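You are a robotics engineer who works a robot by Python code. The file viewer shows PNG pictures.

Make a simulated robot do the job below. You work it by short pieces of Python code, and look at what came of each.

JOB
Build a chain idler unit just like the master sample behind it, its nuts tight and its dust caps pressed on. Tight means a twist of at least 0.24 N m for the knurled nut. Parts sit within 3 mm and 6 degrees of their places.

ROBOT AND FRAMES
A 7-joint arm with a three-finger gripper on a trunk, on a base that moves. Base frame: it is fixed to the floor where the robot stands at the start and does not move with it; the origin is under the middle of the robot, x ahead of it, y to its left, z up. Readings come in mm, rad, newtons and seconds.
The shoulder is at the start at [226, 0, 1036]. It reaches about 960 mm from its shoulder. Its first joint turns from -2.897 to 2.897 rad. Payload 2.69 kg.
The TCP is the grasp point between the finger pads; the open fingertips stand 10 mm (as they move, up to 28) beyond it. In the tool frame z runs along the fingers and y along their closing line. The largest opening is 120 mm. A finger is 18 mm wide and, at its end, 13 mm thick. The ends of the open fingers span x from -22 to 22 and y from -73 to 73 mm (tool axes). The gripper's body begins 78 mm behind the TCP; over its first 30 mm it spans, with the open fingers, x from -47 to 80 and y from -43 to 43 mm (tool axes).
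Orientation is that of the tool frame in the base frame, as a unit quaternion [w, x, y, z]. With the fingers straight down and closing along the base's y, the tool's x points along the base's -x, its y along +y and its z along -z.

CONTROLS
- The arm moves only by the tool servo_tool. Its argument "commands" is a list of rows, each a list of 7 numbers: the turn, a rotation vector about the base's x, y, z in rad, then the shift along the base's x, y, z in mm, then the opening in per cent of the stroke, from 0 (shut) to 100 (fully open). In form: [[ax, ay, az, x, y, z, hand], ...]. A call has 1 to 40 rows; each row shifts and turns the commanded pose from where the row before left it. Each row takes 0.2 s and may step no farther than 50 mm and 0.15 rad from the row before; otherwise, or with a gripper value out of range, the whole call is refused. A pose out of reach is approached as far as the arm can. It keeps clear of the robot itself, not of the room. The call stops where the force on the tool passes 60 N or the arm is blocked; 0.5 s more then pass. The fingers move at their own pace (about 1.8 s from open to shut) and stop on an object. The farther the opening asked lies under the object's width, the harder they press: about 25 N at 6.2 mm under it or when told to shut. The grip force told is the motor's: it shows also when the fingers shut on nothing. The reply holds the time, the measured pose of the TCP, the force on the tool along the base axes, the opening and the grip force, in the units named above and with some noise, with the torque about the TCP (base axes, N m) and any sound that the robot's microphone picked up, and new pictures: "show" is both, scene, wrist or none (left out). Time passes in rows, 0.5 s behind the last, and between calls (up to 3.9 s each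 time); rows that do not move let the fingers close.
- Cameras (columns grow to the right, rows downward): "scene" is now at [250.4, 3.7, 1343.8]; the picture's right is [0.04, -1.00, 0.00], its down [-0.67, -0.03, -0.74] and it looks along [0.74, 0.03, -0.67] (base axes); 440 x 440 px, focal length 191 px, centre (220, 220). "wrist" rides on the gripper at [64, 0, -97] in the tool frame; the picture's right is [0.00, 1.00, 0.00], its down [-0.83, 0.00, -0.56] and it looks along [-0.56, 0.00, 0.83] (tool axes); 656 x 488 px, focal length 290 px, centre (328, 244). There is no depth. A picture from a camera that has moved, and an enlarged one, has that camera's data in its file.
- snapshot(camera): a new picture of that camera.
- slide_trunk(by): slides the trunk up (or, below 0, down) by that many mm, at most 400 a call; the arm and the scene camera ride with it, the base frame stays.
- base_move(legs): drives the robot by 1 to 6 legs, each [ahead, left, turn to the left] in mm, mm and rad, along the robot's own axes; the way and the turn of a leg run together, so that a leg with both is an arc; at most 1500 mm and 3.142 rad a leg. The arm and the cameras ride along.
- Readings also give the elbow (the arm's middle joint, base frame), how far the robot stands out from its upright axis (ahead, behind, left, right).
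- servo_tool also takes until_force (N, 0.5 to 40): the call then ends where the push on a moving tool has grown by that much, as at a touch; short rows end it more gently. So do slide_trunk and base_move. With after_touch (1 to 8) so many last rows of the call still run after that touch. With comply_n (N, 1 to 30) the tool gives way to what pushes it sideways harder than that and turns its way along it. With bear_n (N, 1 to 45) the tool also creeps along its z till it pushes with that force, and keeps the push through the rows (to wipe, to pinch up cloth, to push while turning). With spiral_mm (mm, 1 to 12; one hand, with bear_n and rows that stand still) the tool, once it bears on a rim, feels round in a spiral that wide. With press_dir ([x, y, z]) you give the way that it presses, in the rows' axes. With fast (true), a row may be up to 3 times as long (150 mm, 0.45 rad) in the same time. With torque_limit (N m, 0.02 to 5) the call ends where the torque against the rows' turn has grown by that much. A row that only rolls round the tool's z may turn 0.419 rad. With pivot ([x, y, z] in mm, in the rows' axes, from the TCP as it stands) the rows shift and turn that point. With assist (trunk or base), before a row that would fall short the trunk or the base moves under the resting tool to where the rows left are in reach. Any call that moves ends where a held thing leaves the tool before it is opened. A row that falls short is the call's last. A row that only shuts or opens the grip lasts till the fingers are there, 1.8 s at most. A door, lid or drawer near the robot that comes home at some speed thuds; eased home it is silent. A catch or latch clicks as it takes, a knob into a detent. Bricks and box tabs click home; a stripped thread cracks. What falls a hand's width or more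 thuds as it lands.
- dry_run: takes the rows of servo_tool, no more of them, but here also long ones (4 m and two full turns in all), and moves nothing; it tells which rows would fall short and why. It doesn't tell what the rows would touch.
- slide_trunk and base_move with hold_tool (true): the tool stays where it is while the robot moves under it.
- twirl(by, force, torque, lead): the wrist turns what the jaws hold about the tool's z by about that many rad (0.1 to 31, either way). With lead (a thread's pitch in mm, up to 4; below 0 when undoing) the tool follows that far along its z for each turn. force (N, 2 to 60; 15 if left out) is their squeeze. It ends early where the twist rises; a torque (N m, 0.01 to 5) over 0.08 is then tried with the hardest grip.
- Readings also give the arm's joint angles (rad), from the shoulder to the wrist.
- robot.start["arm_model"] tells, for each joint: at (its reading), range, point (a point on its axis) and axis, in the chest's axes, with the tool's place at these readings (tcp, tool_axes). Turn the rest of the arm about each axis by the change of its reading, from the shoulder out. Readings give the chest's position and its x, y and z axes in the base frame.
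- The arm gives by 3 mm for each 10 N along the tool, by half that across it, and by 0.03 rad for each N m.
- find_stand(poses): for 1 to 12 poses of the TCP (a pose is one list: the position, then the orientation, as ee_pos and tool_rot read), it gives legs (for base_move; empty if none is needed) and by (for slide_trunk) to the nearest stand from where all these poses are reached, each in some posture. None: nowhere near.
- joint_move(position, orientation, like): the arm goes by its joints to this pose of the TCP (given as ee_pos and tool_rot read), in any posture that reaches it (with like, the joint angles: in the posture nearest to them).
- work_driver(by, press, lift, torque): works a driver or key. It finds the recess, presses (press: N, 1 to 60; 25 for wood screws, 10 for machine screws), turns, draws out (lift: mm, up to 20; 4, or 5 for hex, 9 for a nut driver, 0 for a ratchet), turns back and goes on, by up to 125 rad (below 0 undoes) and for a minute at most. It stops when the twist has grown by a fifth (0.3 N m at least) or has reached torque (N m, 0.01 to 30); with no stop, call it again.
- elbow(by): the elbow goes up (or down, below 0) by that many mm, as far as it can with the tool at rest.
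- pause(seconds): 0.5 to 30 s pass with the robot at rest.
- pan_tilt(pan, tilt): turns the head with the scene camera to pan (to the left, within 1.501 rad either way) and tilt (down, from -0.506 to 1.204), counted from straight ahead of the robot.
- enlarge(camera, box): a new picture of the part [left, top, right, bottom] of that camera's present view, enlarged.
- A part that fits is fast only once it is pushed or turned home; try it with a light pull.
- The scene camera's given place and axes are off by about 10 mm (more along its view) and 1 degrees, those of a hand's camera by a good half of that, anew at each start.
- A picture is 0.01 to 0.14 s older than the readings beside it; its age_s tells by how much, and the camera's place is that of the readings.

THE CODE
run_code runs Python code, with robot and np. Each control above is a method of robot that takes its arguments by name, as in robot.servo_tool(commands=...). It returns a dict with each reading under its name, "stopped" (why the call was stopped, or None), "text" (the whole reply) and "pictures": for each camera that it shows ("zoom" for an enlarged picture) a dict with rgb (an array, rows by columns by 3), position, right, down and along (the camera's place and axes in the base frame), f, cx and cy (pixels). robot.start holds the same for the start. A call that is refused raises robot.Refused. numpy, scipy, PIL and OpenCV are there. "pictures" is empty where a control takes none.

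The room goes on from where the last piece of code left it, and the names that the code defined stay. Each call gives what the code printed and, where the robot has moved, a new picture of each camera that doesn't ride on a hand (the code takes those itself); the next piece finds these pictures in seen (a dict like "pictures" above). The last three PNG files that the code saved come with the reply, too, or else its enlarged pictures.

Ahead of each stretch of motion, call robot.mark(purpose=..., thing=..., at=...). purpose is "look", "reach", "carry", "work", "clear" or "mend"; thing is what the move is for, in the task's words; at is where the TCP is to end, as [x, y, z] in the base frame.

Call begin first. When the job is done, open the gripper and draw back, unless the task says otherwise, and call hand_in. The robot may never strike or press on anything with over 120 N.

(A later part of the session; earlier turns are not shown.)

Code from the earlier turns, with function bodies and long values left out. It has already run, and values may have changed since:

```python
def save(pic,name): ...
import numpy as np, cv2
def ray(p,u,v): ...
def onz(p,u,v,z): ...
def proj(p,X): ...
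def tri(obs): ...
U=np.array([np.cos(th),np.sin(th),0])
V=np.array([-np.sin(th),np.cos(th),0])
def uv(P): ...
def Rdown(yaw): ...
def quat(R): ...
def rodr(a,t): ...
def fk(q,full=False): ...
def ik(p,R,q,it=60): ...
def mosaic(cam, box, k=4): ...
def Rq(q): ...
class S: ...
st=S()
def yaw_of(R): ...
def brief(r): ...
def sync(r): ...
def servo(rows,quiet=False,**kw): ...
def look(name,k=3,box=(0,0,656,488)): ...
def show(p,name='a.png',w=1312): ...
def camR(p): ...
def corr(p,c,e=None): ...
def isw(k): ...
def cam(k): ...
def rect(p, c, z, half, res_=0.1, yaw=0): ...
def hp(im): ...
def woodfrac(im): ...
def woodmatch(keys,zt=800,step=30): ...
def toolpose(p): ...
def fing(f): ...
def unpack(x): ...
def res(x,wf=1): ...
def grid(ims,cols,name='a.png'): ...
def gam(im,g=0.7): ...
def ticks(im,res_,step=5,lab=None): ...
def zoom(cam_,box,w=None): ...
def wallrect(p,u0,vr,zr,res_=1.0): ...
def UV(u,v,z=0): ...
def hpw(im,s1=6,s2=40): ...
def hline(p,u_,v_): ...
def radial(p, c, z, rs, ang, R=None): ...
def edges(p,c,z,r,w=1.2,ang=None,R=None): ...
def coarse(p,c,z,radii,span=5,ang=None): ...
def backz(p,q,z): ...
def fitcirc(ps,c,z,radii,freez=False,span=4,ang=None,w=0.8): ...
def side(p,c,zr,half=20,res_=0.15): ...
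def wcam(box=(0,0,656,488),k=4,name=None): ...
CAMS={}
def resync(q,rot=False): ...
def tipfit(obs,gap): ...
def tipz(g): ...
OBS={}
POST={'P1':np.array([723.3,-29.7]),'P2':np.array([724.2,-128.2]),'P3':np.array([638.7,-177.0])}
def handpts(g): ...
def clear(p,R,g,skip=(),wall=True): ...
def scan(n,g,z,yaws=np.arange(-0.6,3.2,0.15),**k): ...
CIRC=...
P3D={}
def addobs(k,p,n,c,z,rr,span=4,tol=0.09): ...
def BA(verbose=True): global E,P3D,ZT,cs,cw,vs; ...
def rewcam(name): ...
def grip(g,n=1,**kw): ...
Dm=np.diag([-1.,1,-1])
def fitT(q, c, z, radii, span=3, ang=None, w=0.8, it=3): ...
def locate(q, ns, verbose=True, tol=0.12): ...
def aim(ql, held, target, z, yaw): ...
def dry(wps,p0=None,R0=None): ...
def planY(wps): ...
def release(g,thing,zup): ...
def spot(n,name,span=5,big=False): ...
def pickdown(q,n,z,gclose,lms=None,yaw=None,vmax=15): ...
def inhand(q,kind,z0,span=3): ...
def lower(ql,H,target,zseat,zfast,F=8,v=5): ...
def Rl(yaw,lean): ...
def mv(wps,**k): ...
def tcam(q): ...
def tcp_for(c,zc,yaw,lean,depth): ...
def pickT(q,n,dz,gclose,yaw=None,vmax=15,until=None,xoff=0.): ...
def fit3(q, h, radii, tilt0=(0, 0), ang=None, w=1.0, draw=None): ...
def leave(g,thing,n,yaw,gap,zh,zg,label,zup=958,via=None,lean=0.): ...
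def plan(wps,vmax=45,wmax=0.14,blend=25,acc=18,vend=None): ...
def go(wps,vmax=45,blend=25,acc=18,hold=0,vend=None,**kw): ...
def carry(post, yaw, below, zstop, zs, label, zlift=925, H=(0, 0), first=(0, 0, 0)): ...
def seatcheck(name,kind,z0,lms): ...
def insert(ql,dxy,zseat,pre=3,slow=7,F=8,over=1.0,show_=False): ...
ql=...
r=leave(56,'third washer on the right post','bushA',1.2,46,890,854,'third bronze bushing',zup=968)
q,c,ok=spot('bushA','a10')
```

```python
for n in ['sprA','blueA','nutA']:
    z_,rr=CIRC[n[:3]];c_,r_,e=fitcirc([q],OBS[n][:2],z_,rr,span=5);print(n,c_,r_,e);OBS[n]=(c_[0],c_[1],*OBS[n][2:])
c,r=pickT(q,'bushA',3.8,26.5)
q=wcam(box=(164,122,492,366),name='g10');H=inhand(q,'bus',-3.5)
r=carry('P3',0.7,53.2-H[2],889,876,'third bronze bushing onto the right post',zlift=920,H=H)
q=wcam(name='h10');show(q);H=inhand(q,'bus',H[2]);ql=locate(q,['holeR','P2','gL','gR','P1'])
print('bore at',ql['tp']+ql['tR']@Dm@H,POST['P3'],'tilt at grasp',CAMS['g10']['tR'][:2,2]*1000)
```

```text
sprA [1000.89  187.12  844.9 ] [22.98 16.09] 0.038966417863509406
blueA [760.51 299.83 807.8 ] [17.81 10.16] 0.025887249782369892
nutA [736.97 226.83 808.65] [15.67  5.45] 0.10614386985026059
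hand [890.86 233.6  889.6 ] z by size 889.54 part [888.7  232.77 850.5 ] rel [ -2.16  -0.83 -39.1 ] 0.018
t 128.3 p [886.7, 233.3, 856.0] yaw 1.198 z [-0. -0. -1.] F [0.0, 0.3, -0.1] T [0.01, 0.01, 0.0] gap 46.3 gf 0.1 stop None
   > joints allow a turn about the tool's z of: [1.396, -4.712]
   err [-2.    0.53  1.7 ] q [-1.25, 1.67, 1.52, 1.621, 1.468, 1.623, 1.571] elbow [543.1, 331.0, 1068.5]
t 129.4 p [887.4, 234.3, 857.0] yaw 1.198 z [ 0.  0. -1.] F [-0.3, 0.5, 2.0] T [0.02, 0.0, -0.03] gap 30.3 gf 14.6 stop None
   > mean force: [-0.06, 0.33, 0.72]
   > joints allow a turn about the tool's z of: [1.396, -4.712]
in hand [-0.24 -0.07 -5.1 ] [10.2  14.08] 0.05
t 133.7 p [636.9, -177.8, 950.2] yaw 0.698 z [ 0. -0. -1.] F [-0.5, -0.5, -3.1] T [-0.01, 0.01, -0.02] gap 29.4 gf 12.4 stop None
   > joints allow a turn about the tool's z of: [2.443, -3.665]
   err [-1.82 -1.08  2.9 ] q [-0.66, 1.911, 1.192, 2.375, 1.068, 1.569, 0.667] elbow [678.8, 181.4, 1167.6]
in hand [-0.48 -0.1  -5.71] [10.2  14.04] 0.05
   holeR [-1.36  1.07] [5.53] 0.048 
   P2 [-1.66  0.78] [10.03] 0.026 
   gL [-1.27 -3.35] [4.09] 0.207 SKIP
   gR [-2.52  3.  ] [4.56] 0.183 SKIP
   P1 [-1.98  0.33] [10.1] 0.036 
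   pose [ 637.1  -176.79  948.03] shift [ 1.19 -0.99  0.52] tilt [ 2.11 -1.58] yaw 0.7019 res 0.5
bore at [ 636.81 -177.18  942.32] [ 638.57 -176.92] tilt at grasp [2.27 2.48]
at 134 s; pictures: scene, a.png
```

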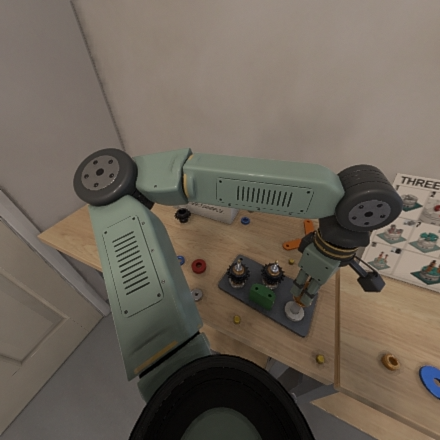

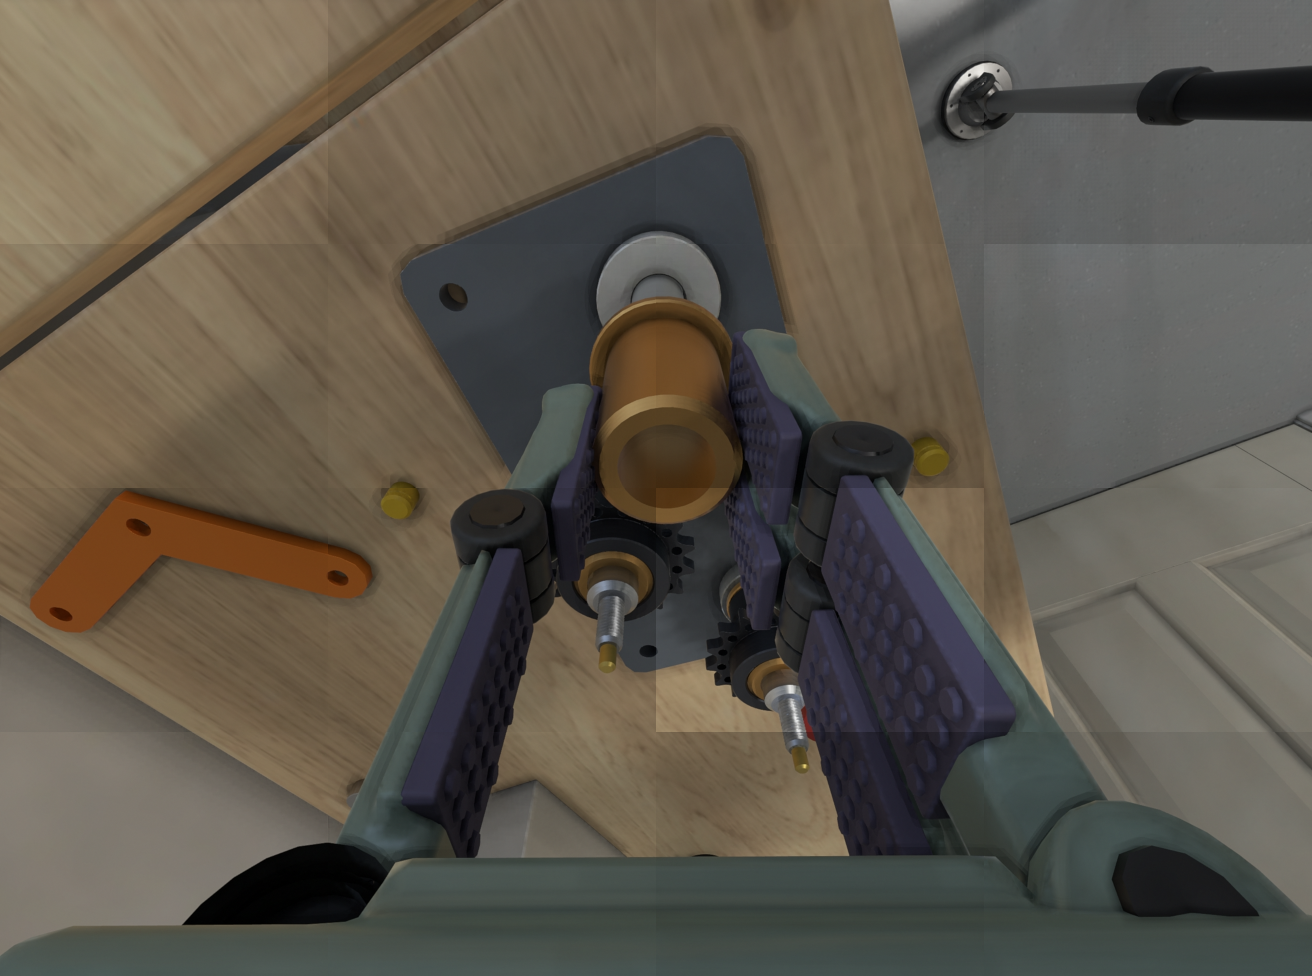

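```python
r=insert(ql,(1.7,0.25),872.6+5.6,pre=5,slow=7)
q=seatcheck('s10','bus',-5.6,['holeR','P2','P1','tP3'])
```

```text
t 137.6 p [638.7, -175.6, 879.3] yaw 0.698 z [ 0.   -0.01 -1.  ] F [0.8, -2.8, 2.4] T [-0.03, -0.01, -0.04] gap 29.4 gf 12.3 stop None
   > joints allow a turn about the tool's z of: [2.443, -3.665]
in hand [-0.69 -0.07 -5.38] [10.19 14.  ] 0.144
hand [ 638.81 -176.23  878.43] part top [ 638.34 -176.76  873.05]
at 138 s; pictures: scene, a.png
```

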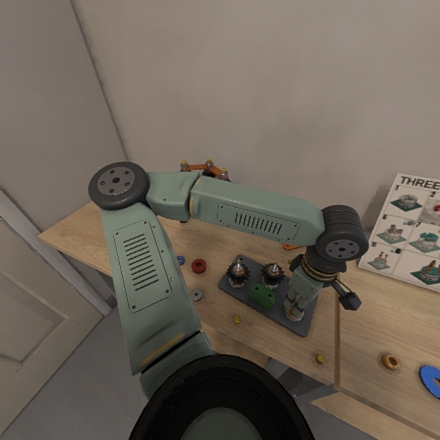

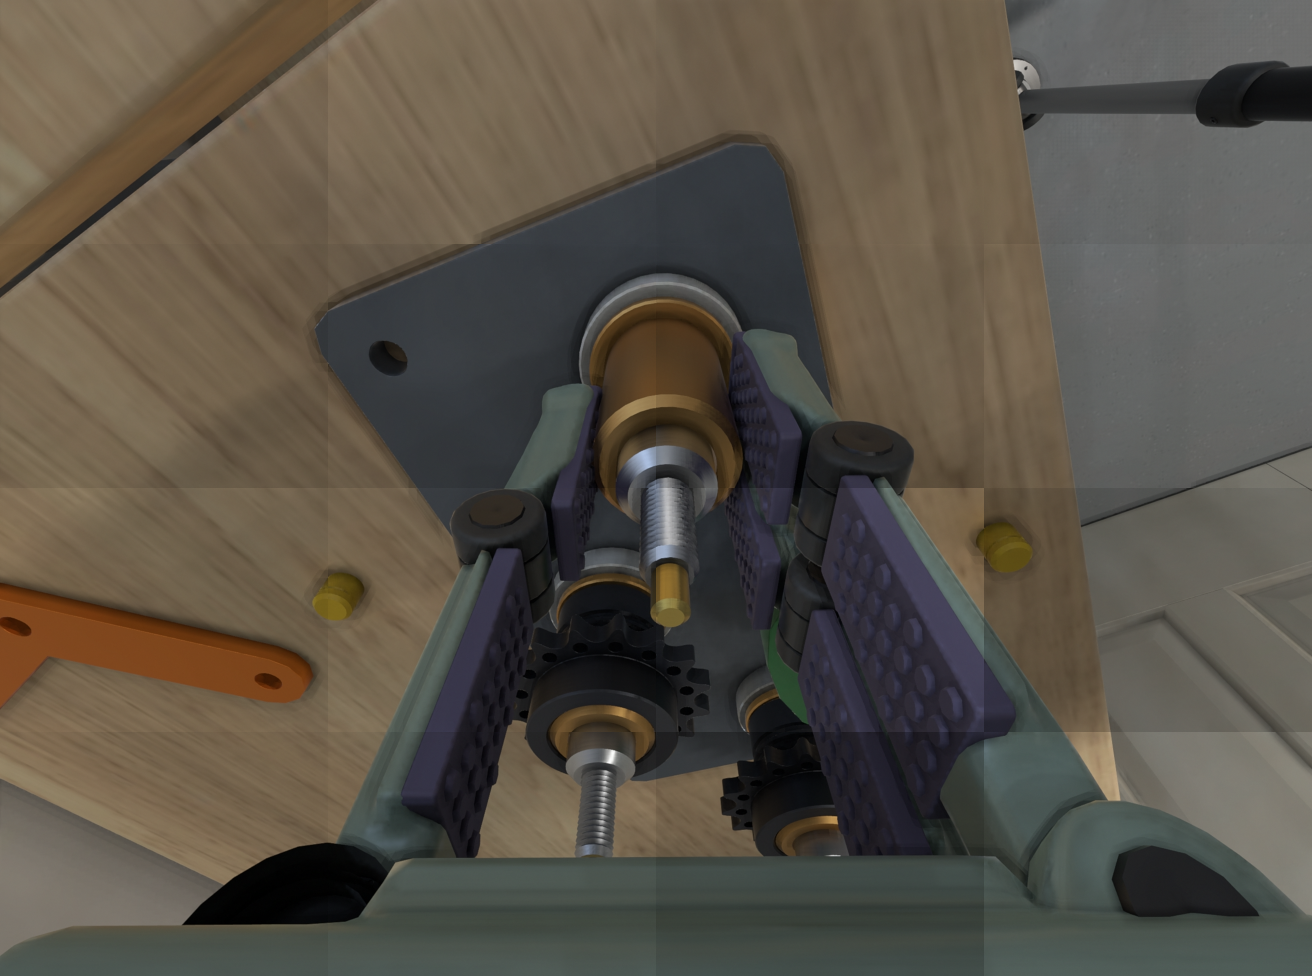

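```python
OBS['bushP3']=(*POST['P3'],16,872.6)
cA=np.array(OBS['sprA'][:2])
print([(z,clear(np.r_[cA,z],Rdown(0.05),60,('sprA',))) for z in (862,875,886,910,940,970)])
dry([([638,-177,968],None),([985,180,940],0.05),([*cA,886],None),([*cA,862],None),([990,190,935],None)])
```

```text
[(862, (17.6, 'box2')), (875, (17.6, 'box2')), (886, (19.4, 'box2')), (910, (28.0, 'box0')), (940, (37.8, 'box0')), (970, (51.8, 'box2'))]
every row is in reach
at 138 s; pictures: scene
```

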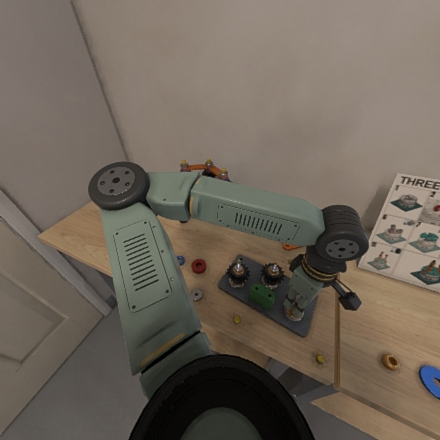

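```python
r=leave(46,'third bushing on the right post','sprA',0.06,60,886,862,'third sprocket',zup=968,via=cA-14*U[:2]-8*V[:2])
q,c,ok=spot('sprA','a11');show(q)
```

```text
t 142.6 p [1000.4, 188.3, 886.8] yaw 0.052 z [-0. -0. -1.] F [0.5, 0.6, -0.7] T [0.02, -0.02, 0.01] gap 59.1 gf 0.2 stop None
   > joints allow a turn about the tool's z of: [0.175, -5.76]
   err [-0.49  1.18  0.8 ] q [-0.887, 1.684, 1.497, 1.175, 1.492, 1.686, 2.796] elbow [647.8, 258.1, 1078.1]
spot sprA [1001.41  186.35  844.9 ] [22.91 16.2 ] 0.108 moved [ 0.52 -0.77] rel [  1.52  -1.54 -39.9 ] tilt [-3.2   0.82] OK
at 143 s; pictures: scene, a.png
```

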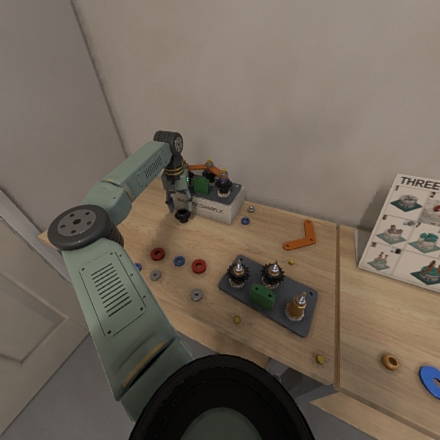

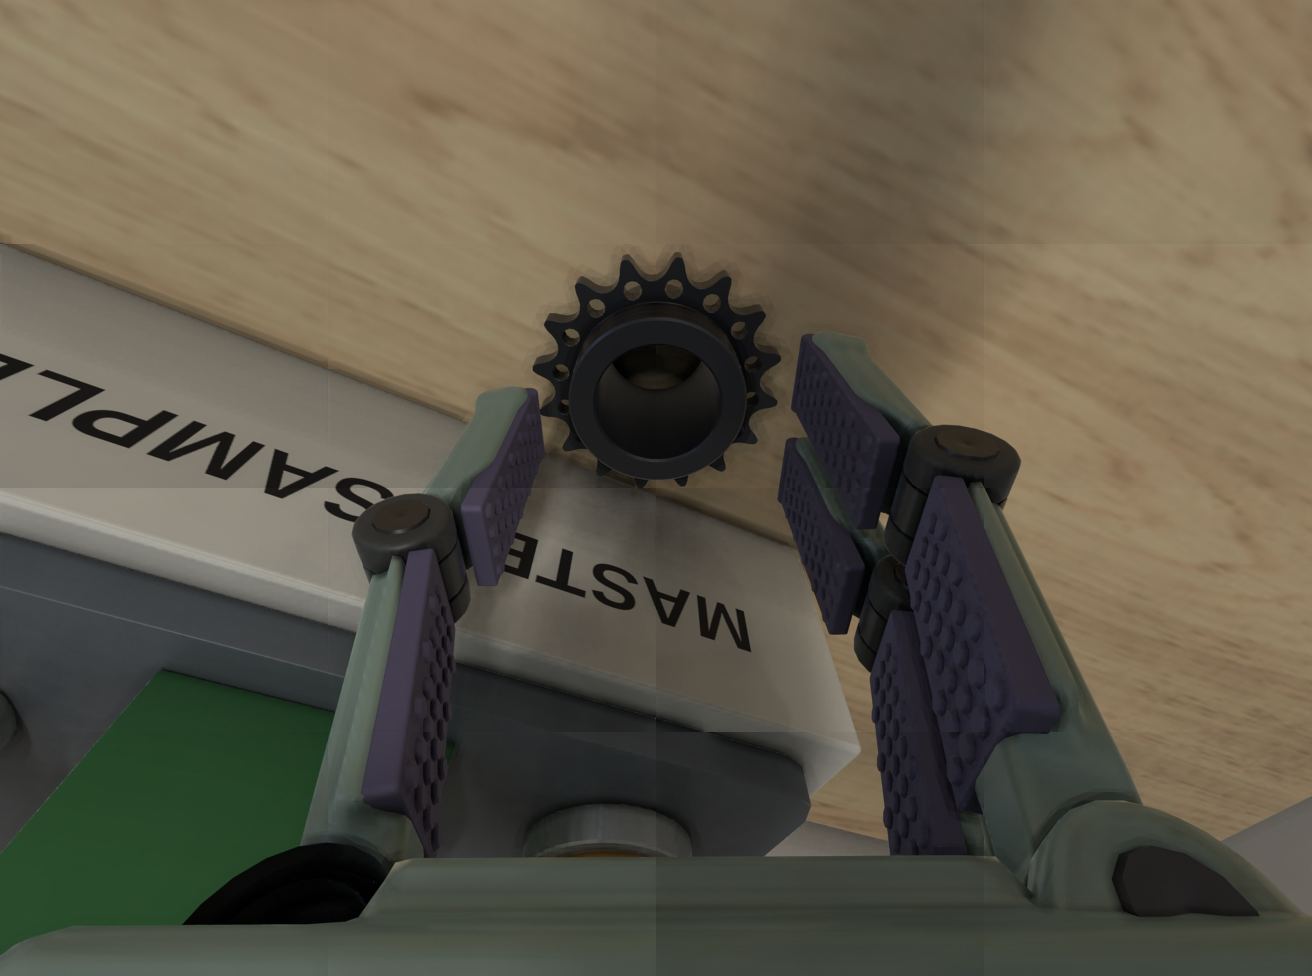

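```python
bp=OBS.pop('bushP3');wp=OBS.pop('washP3');scan('P3',58,887,np.arange(-0.4,1.3,0.2))
c,r=pickT(q,'sprA',17.0,39)
q=wcam(box=(164,122,492,366),name='g11');H=inhand(q,'spr',-17.3)
r=carry('P3',0.55,47.5-H[2],888,888,'third sprocket onto the right post',zlift=935,H=H,first=(-8,3,0))
q=wcam(name='h11');show(q);H=inhand(q,'spr',H[2]);ql=locate(q,['holeR','holeL','P2','P1','tP3','tP2'])
x,e=fit3(q,H,CIRC['spr'][1]);print('bore at',ql['tp']+ql['tR']@Dm@H,POST['P3'],x[:3],x[3:]*1000)
```

```text
P3 [(-0.4, 11.7, 'green2'), (-0.2, 12.6, 'green2'), (0.0, 10.5, 'green2'), (0.2, 7.2, 'green2'), (0.4, 9.0, 'green2'), (0.6, 15.1, 'green2'), (0.8, 23.0, 'green2'), (1.0, 29.3, 'green2'), (1.2, 35.5, 'sprP2')]
hand [1000.14  188.69  885.15] z by size 885.0 part [1001.82  187.16  844.9 ] rel [  1.68  -1.54 -40.25] 0.104
t 143.6 p [1003.1, 183.1, 864.3] yaw 0.060 z [-0. -0. -1.] F [0.4, 0.1, 0.3] T [-0.01, -0.01, -0.01] gap 59.1 gf 0.0 stop None
   > joints allow a turn about the tool's z of: [0.175, -5.76]
   err [ 1.28 -4.06  2.4 ] q [-0.881, 1.655, 1.518, 1.185, 1.511, 1.655, 2.779] elbow [652.9, 253.5, 1068.6]
t 144.8 p [1001.4, 184.5, 863.0] yaw 0.062 z [ 0.  0. -1.] F [-0.2, 0.3, -0.1] T [-0.02, -0.04, 0.0] gap 45.2 gf 25.0 stop None
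   > mean force: [-0.22, 0.89, 0.25]
   > joints allow a turn about the tool's z of: [0.175, -5.76]
in hand [ -0.35   0.11 -18.11] [22.95 16.21] 0.087
t 149.2 p [639.4, -178.3, 953.4] yaw 0.547 z [-0.01  0.   -1.  ] F [-0.1, -0.1, -3.3] T [0.0, 0.0, 0.0] gap 45.2 gf 24.5 stop None
   > joints allow a turn about the tool's z of: [2.269, -3.84]
   err [ 0.47 -1.46 -0.21] q [-0.641, 1.895, 1.178, 2.356, 1.065, 1.604, 0.812] elbow [683.7, 174.7, 1162.9]
in hand [ -0.5    0.08 -17.55] [22.95 16.09] 0.05
   holeR [-0.38  0.37] [5.49] 0.048 
   holeL [-1.24 -0.23] [5.35] 0.045 
   P2 [-0.98 -0.15] [10.02] 0.039 
   P1 [-1.37 -0.87] [10.08] 0.14 SKIP
   tP3 [-0.63 -0.02] [2.03] 0.009 
   tP2 [-1.33 -0.32] [1.97] 0.039 
   pose [ 639.1  -178.48  953.29] shift [ 0.24 -0.26  0.94] tilt [-0.99  2.91] yaw 0.5503 res 0.7
bore at [ 638.61 -178.61  935.74] [ 638.57 -176.92] [ -0.39   0.12 -17.8 ] [-1.94 -5.8 ]
at 149 s; pictures: scene, a.png
```

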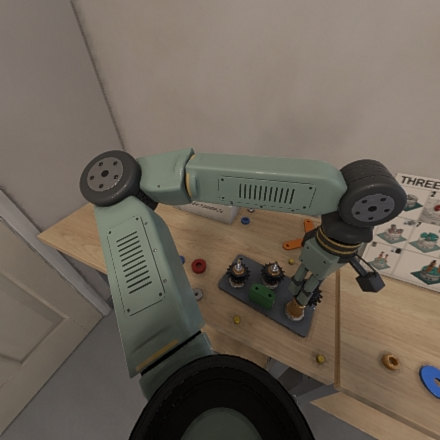

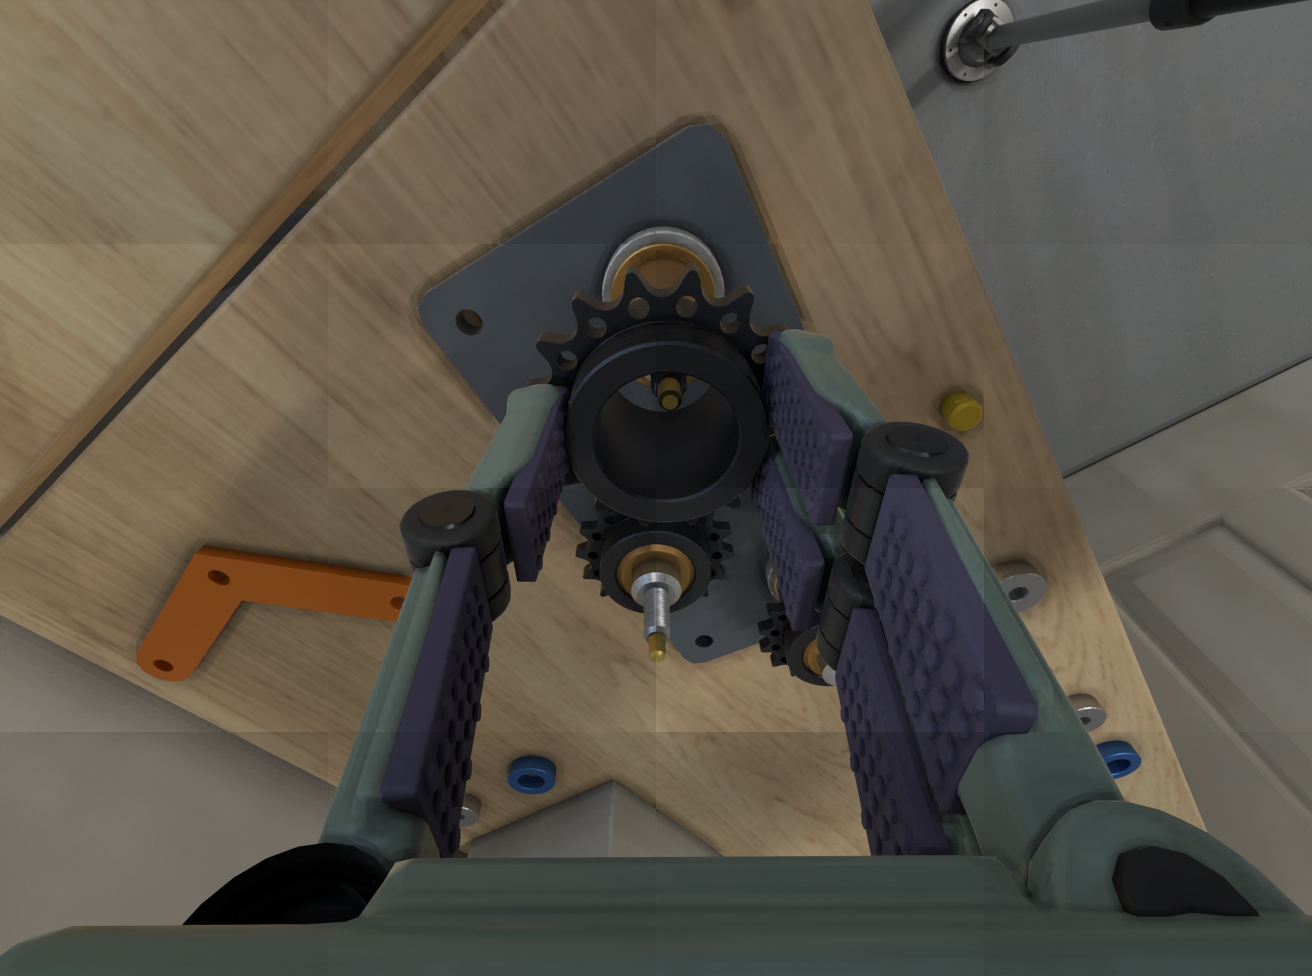

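```python
r=insert(ql,(-0.25,1.3),869.9+17.8,pre=13.5,F=11)
q=seatcheck('s11','spr',-17.8,['holeR','holeL','P2','tP3','tP2'])
OBS['sprP3']=(*POST['P3'],35,858);OBS['colP3']=(*POST['P3'],23,872.6)
OBS['blueC']=(1000.6,-68.7,18,808.3);OBS['blueB']=(*P3D['blueB'][:2],18,808.3)
for n in ['blueB','blueA','blueC']: scan(n,48,827.6,np.arange(-0.3,2.4,0.3))
```

```text
t 152.8 p [639.6, -178.2, 888.9] yaw 0.545 z [-0.  0. -1.] F [0.0, -0.1, 1.0] T [-0.04, -0.01, -0.01] gap 45.2 gf 24.3 stop None
   > joints allow a turn about the tool's z of: [2.269, -3.84]
in hand [ -0.42   0.14 -17.88] [22.94 16.13] 0.079
hand [ 639.51 -176.43  888.62] part top [ 639.06 -176.49  870.74]
blueB [(-0.3, 12.2, 'redB'), (0.0, 11.1, 'redB'), (0.3, 15.4, 'redB'), (0.6, 21.9, 'redA'), (0.9, 31.2, 'nutA'), (1.2, 26.4, 'nutA'), (1.5, 26.2, 'redB'), (1.8, 17.8, 'redB'), (2.1, 8.6, 'redB')]
blueA [(-0.3, 23.7, 'nutA'), (0.0, 22.8, 'nutA'), (0.3, 21.3, 'redA'), (0.6, 18.9, 'redA'), (0.9, 19.5, 'redA'), (1.2, 19.8, 'redA'), (1.5, 25.8, 'redA'), (1.8, 27.8, 'nutA'), (2.1, 19.4, 'nutA')]
blueC [(-0.3, -2.6, 'box0'), (0.0, -5.5, 'box0'), (0.3, -3.8, 'box0'), (0.6, 2.0, 'box0'), (0.9, 5.6, 'box1'), (1.2, 10.9, 'box1'), (1.5, 5.6, 'box1'), (1.8, 4.5, 'mRs'), (2.1, 3.6, 'box0')]
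at 153 s; pictures: scene, a.png
```

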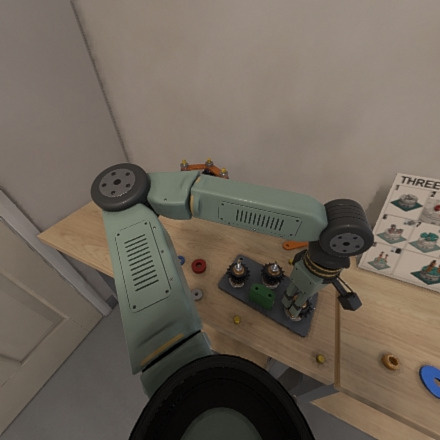

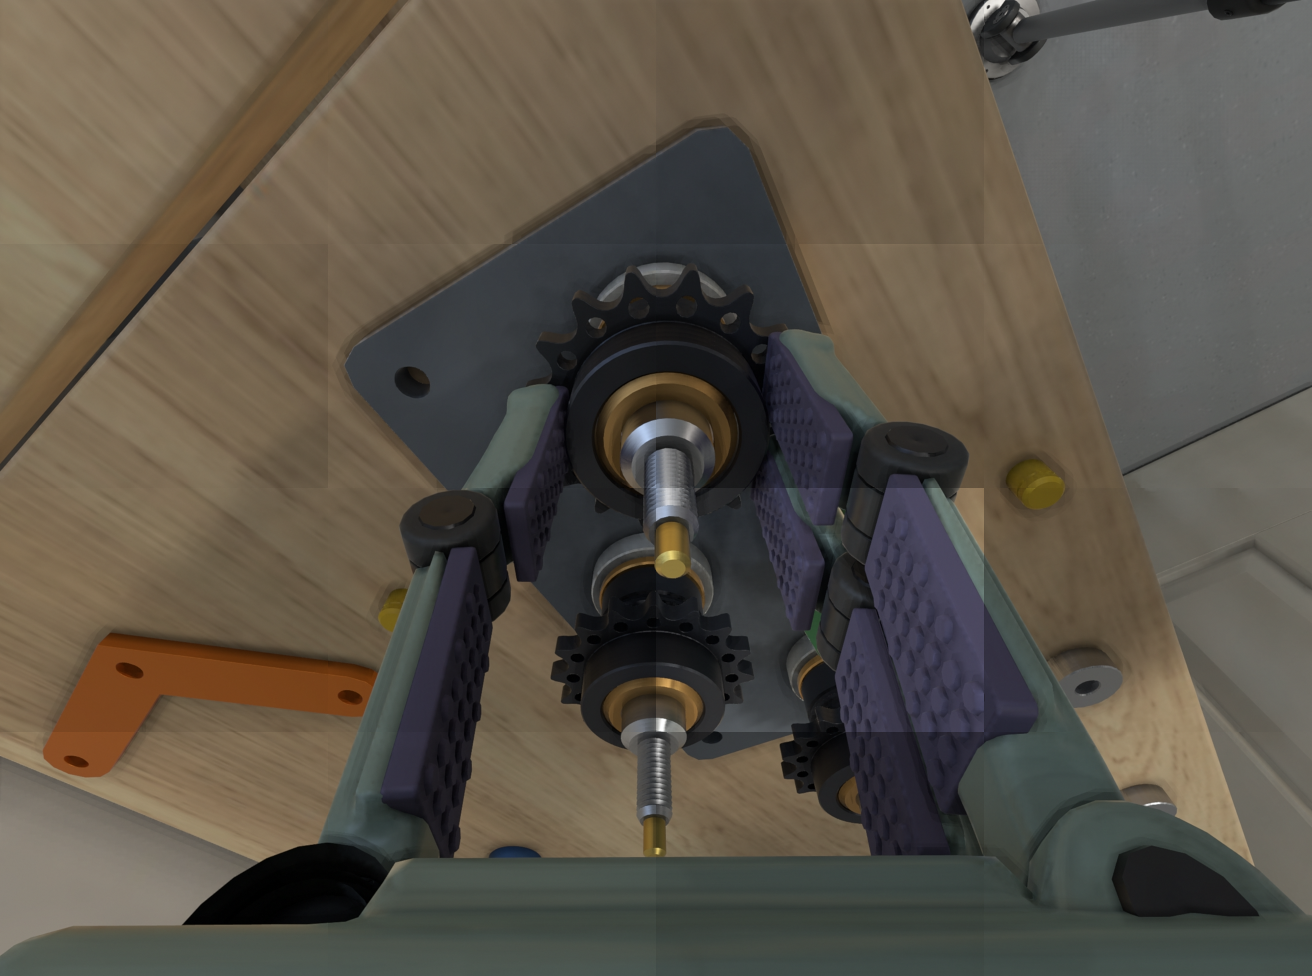

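```python
r=leave(58,'third sprocket on the right post','blueB',0.9,50,850,827.6,'first blue spacer ring',zup=975,via=np.array(OBS['blueB'][:2])+[-4,-10])
q,c,ok=spot('blueB','a12');show(q)
```

```text
t 156.9 p [794.4, 164.2, 852.6] yaw 0.898 z [-0. -0. -1.] F [-0.5, 0.0, -0.6] T [0.06, 0.0, 0.03] gap 50.4 gf 0.2 stop None
   > joints allow a turn about the tool's z of: [1.396, -4.538]
   err [0.14 0.48 2.6 ] q [-1.41, 1.595, 1.443, 2.054, 1.485, 1.672, 1.597] elbow [484.3, 351.8, 1050.4]
spot blueB [793.58 163.71 807.8 ] [18.09 10.34] 0.027 moved [-0.68 -0.01] rel [  1.11  -0.55 -44.88] tilt [-0.71 -1.86] OK
at 157 s; pictures: scene, a.png
```

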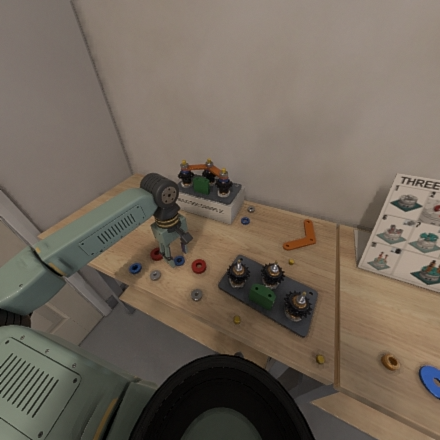

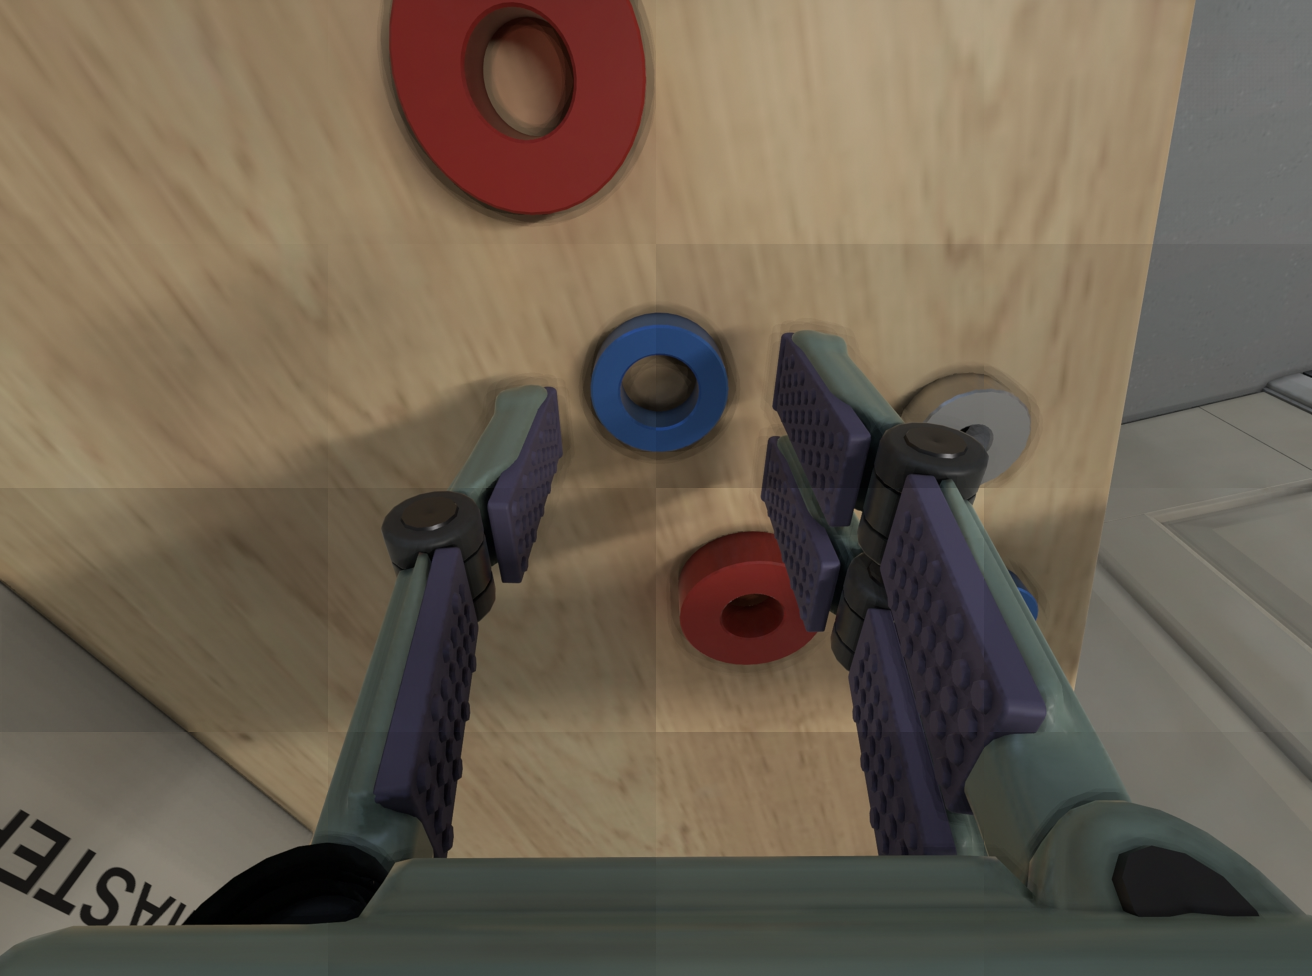

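```python
def hover_report(name,kind,H,post,lms):
    q=wcam(name=name);show(q);H=inhand(q,kind,H[2]);ql=locate(q,lms,verbose=False)
    x,e=fit3(q,H,CIRC[kind][1]);M=ql['tR']@Rl(0,st.lean).T
    b=ql['tp']+M@H;b3=ql['tp']+M@x[:3]
    print('hand',ql['tp'],'tilt',ql['tR'][:2,2]*1000,'| bore',b,b3,'ring tilt',x[3:]*1000,round(e,3),'| corr',POST[post]-b[:2],POST[post]-b3[:2])
    return q,ql,H,POST[post]-(b[:2]+b3[:2])/2
c,r=pickT(q,'blueB',20.0,29.5,vmax=5,until=6)
if not r['stopped']:
    q=wcam(box=(164,122,492,366),name='g12');H=inhand(q,'blu',-20)
    r=carry('P3',0.8,10.4-H[2],889,903,'first blue spacer ring onto the right post',zlift=880,H=H)
    q,ql,H,d=hover_report('h12','blu',H,'P3',['holeR','holeL','P2','P1','tP3','tP2','tP1'])
```

```text
hand [793.44 164.83 851.86] z by size 851.66 part [794.32 163.98 807.8 ] rel [  0.88  -0.85 -44.06] 0.006
t 158.3 p [793.9, 162.4, 828.3] yaw 0.898 z [-0. -0. -1.] F [0.1, 0.6, -1.3] T [-0.02, 0.01, 0.0] gap 50.4 gf 0.0 stop None
   > joints allow a turn about the tool's z of: [1.396, -4.538]
   err [-0.42 -1.58  0.5 ] q [-1.408, 1.569, 1.492, 2.059, 1.534, 1.641, 1.595] elbow [486.7, 352.0, 1037.0]
t 159.3 p [793.9, 162.4, 828.7] yaw 0.898 z [-0. -0. -1.] F [0.3, 0.1, -0.2] T [0.04, 0.0, -0.02] gap 35.1 gf 19.2 stop None
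   > mean force: [-0.18, -0.09, 0.57]
   > joints allow a turn about the tool's z of: [1.396, -4.538]
in hand [ -0.18  -0.03 -20.27] [17.97 10.27] 0.04
t 163.2 p [640.3, -177.5, 919.5] yaw 0.795 z [ 0. -0. -1.] F [1.0, 1.1, -0.5] T [0.05, 0.01, -0.01] gap 35.1 gf 18.3 stop None
   > joints allow a turn about the tool's z of: [2.618, -3.665]
   err [ 1.62 -0.72 -0.17] q [-0.637, 1.843, 1.264, 2.409, 1.168, 1.564, 0.539] elbow [690.8, 179.7, 1142.2]
in hand [ -0.05  -0.01 -20.45] [17.96 10.29] 0.057
hand [ 639.89 -177.11  918.87] tilt [5.22 0.08] | bore [ 639.97 -177.15  898.42] [ 639.83 -177.3   898.77] ring tilt [-5.68  3.16] 0.043 | corr [-1.39  0.23] [-1.25  0.38]
at 163 s; pictures: scene, a.png
```

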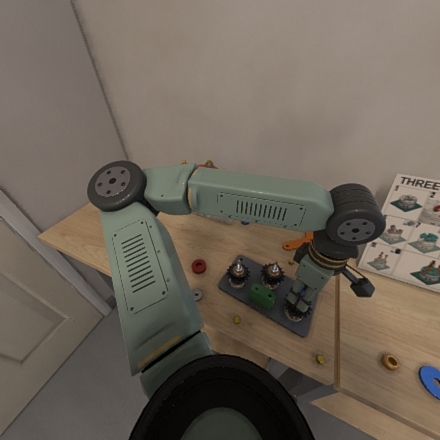

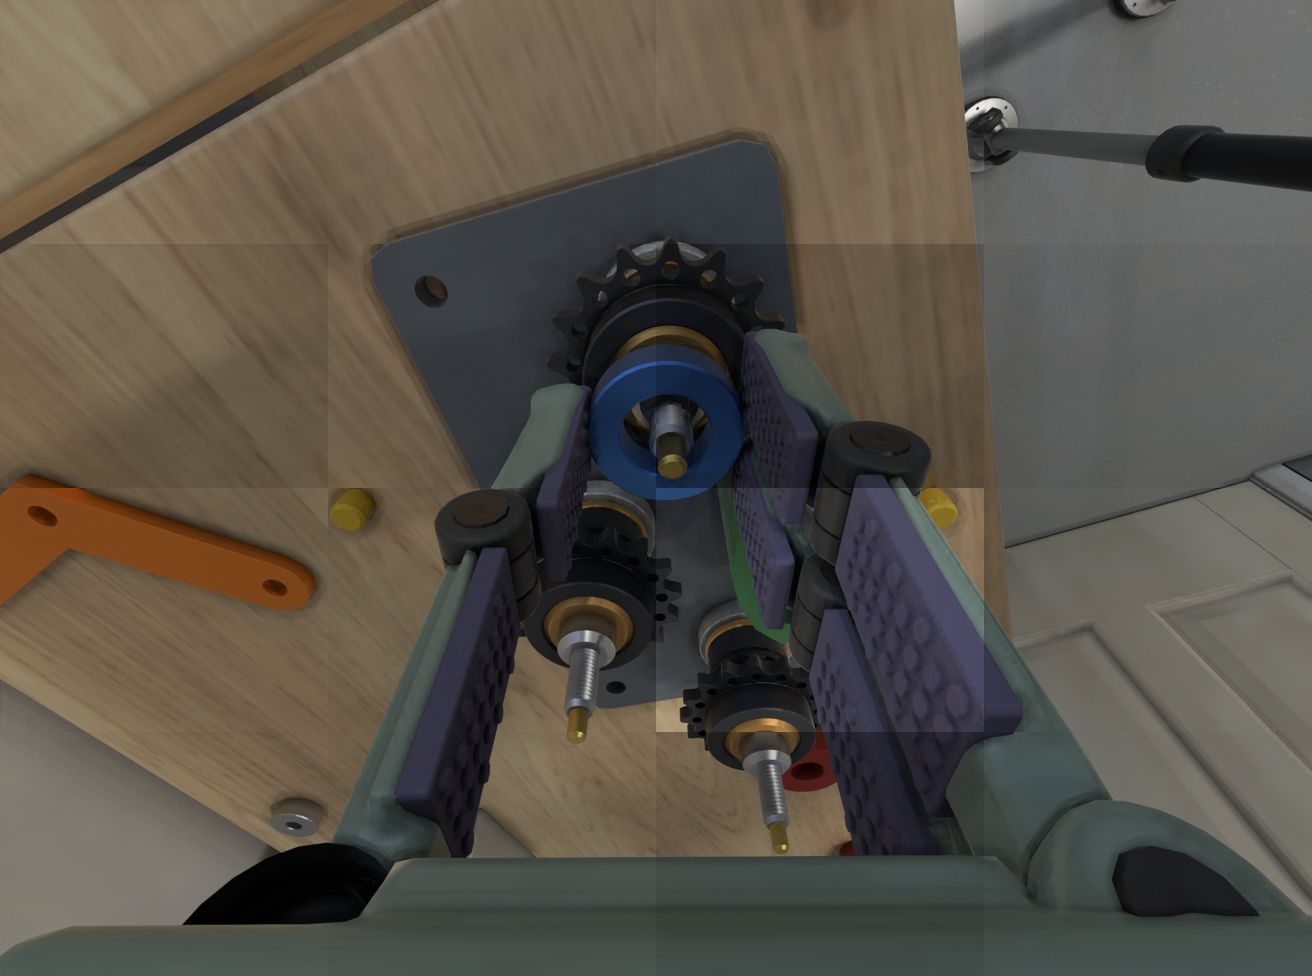

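```python
r=insert(ql,d,872.9+10.4+20.3,pre=4,slow=7)
q=seatcheck('s12','blu',-20.3,['holeR','holeL','P2','P1','tP3','tP2'])
```

```text
t 164.6 p [637.3, -177.5, 902.8] yaw 0.795 z [ 0. -0. -1.] F [-0.1, -0.4, -0.8] T [0.0, 0.02, -0.02] gap 35.1 gf 19.0 stop None
   > joints allow a turn about the tool's z of: [2.618, -3.665]
in hand [ -0.16  -0.02 -20.35] [17.96 10.26] 0.094
hand [ 638.83 -176.89  902.66] part top [ 638.83 -177.01  882.31]
at 165 s; pictures: scene, a.png
```

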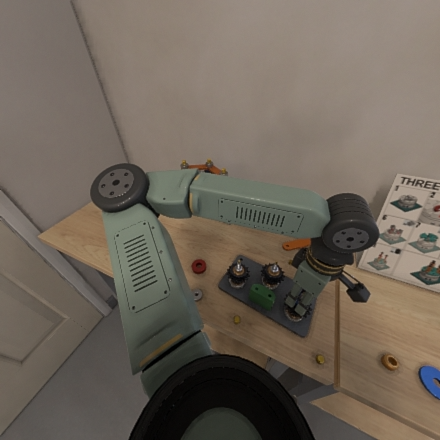

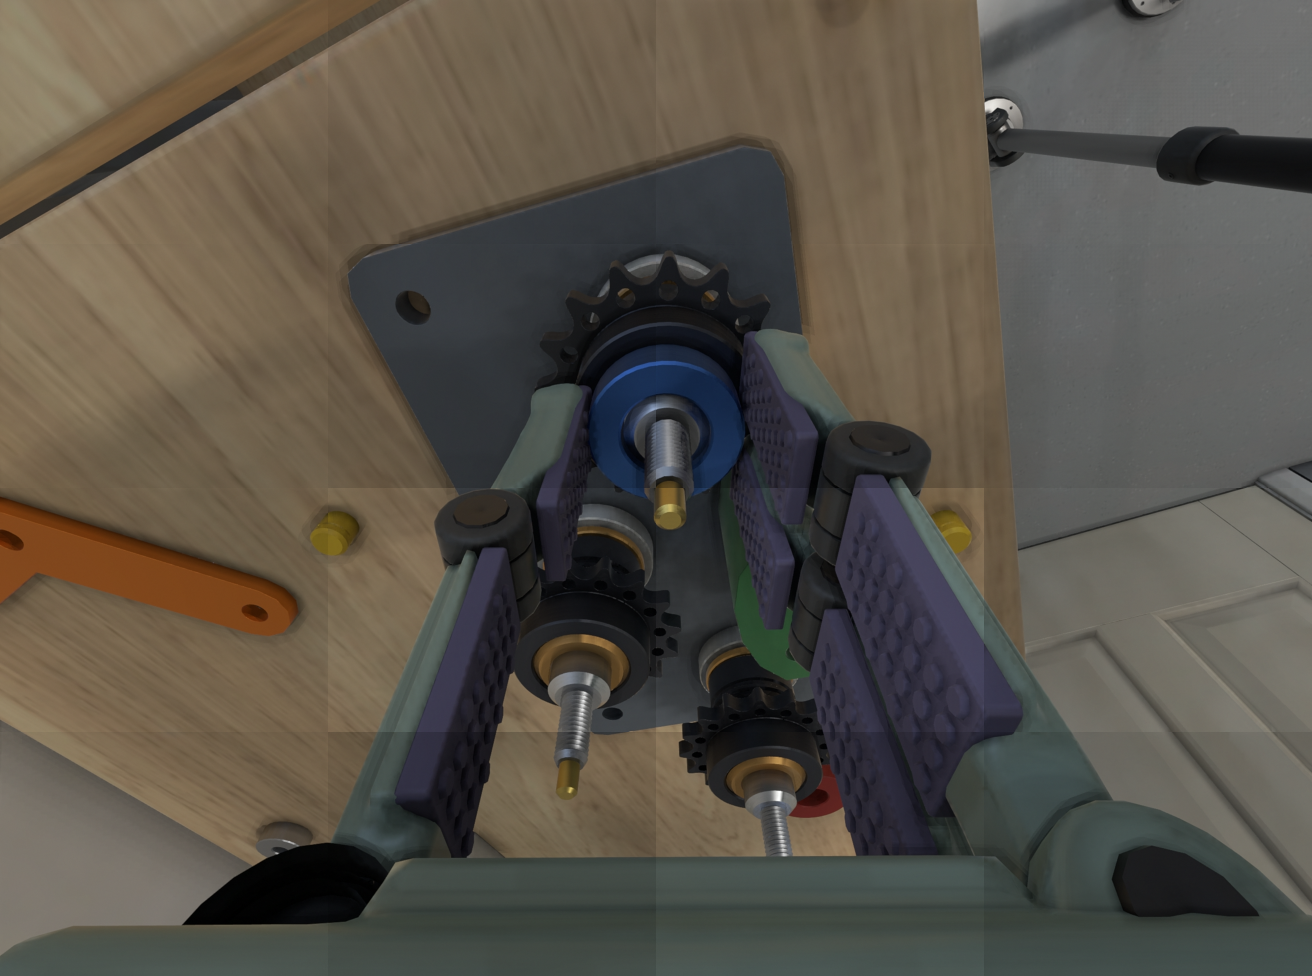

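```python
r=leave(50,'first blue ring on the right post','blueA',1.2,50,850,827.6,'second blue spacer ring',zup=975,via=np.array(OBS['blueA'][:2])+[-3,-12])
q,c,ok=spot('blueA','a13');show(q,'b.png',900)
if ok and np.linalg.norm(c[:2]-OBS['blueA'][:2])<4:
    c,r=pickT(q,'blueA',20.0,29.5,vmax=5,until=6)
    if not r['stopped']:
        q=wcam(box=(164,122,492,366),name='g13');H=inhand(q,'blu',-20)
        if abs(r['finger_gap']-35.2)<1.5 and np.linalg.norm(H-[0,0,-20.3])<3:
            r=carry('P1',0.9,10.4-H[2],889,903,'second blue spacer ring onto the left post',zlift=880,H=H)
            q,ql,H,d=hover_report('h13','blu',H,'P1',['holeL','gL','redB','redA','nutB','tP1'])
```

```text
t 169.0 p [760.6, 298.2, 849.2] yaw 1.197 z [ 0. -0. -1.] F [-0.2, 0.0, 0.5] T [0.0, 0.0, 0.0] gap 50.6 gf 0.0 stop None
   > joints allow a turn about the tool's z of: [1.222, -4.712]
   err [ 0.09 -1.63 -0.8 ] q [-1.635, 1.637, 1.48, 1.909, 1.477, 1.632, 1.67] elbow [404.4, 363.3, 1058.2]
spot blueA [759.6  302.14 807.8 ] [17.75 10.14] 0.03 moved [-0.9   2.31] rel [ -2.51   2.32 -39.67] tilt [ 2.26 -1.37] OK
hand [761.36 299.61 848.77] z by size 849.08 part [759.02 302.53 807.8 ] rel [ -2.33   2.92 -40.97] 0.007
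t 170.4 p [758.9, 301.4, 829.7] yaw 1.197 z [ 0. -0. -1.] F [-0.5, -0.3, 0.2] T [0.0, -0.02, -0.01] gap 50.6 gf 0.0 stop None
   > joints allow a turn about the tool's z of: [1.222, -4.712]
   err [-0.12 -1.13  1.9 ] q [-1.649, 1.613, 1.515, 1.918, 1.511, 1.607, 1.677] elbow [401.7, 362.2, 1051.4]
t 171.8 p [758.8, 301.4, 829.6] yaw 1.197 z [-0.    0.01 -1.  ] F [-0.7, -0.2, 0.6] T [0.0, -0.04, 0.0] gap 33.3 gf 12.3 stop None
   > mean force: [0.07, -0.03, -0.06]
   > joints allow a turn about the tool's z of: [1.222, -4.712]
in hand [ -0.43  -0.04 -21.74] [17.97 10.26] 0.05
at 172 s; pictures: scene, b.png
```

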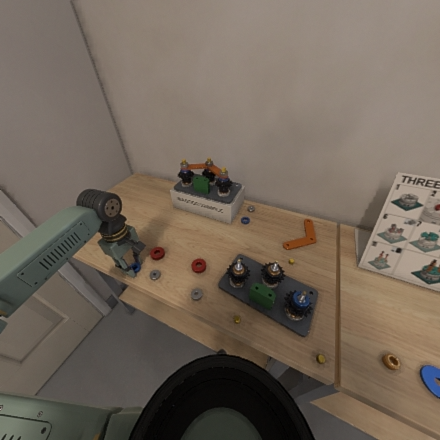

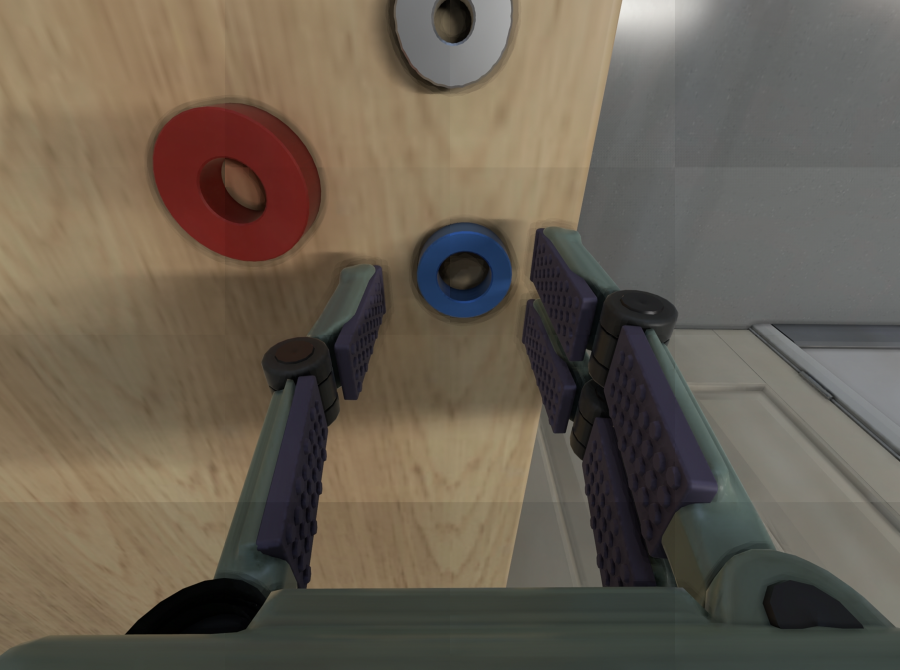

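```python
r=carry('P1',0.9,10.4-H[2],889,903,'second blue spacer ring onto the left post',zlift=880,H=H)
q,ql,H,d=hover_report('h13','blu',H,'P1',['holeL','gL','redB','redA','nutB','tP1'])
```

```text
t 175.4 p [721.4, -30.4, 922.6] yaw 0.893 z [ 0.    0.01 -1.  ] F [0.4, -0.1, 0.0] T [-0.02, 0.01, -0.02] gap 33.3 gf 12.5 stop None
   > joints allow a turn about the tool's z of: [2.094, -1.396]
   err [-1.74 -1.26  1.46] q [-1.133, 1.869, 1.297, 2.328, 1.173, 1.562, 1.018] elbow [569.3, 298.3, 1150.6]
in hand [ -0.29  -0.08 -21.99] [17.97 10.3 ] 0.055
hand [722.3  -29.76 921.02] tilt [3.83 6.06] | bore [722.27 -29.9  899.03] [721.99 -30.26 899.92] ring tilt [ 2.87 18.09] 0.042 | corr [0.63 0.4 ] [0.91 0.76]
at 175 s; pictures: scene, a.png
```

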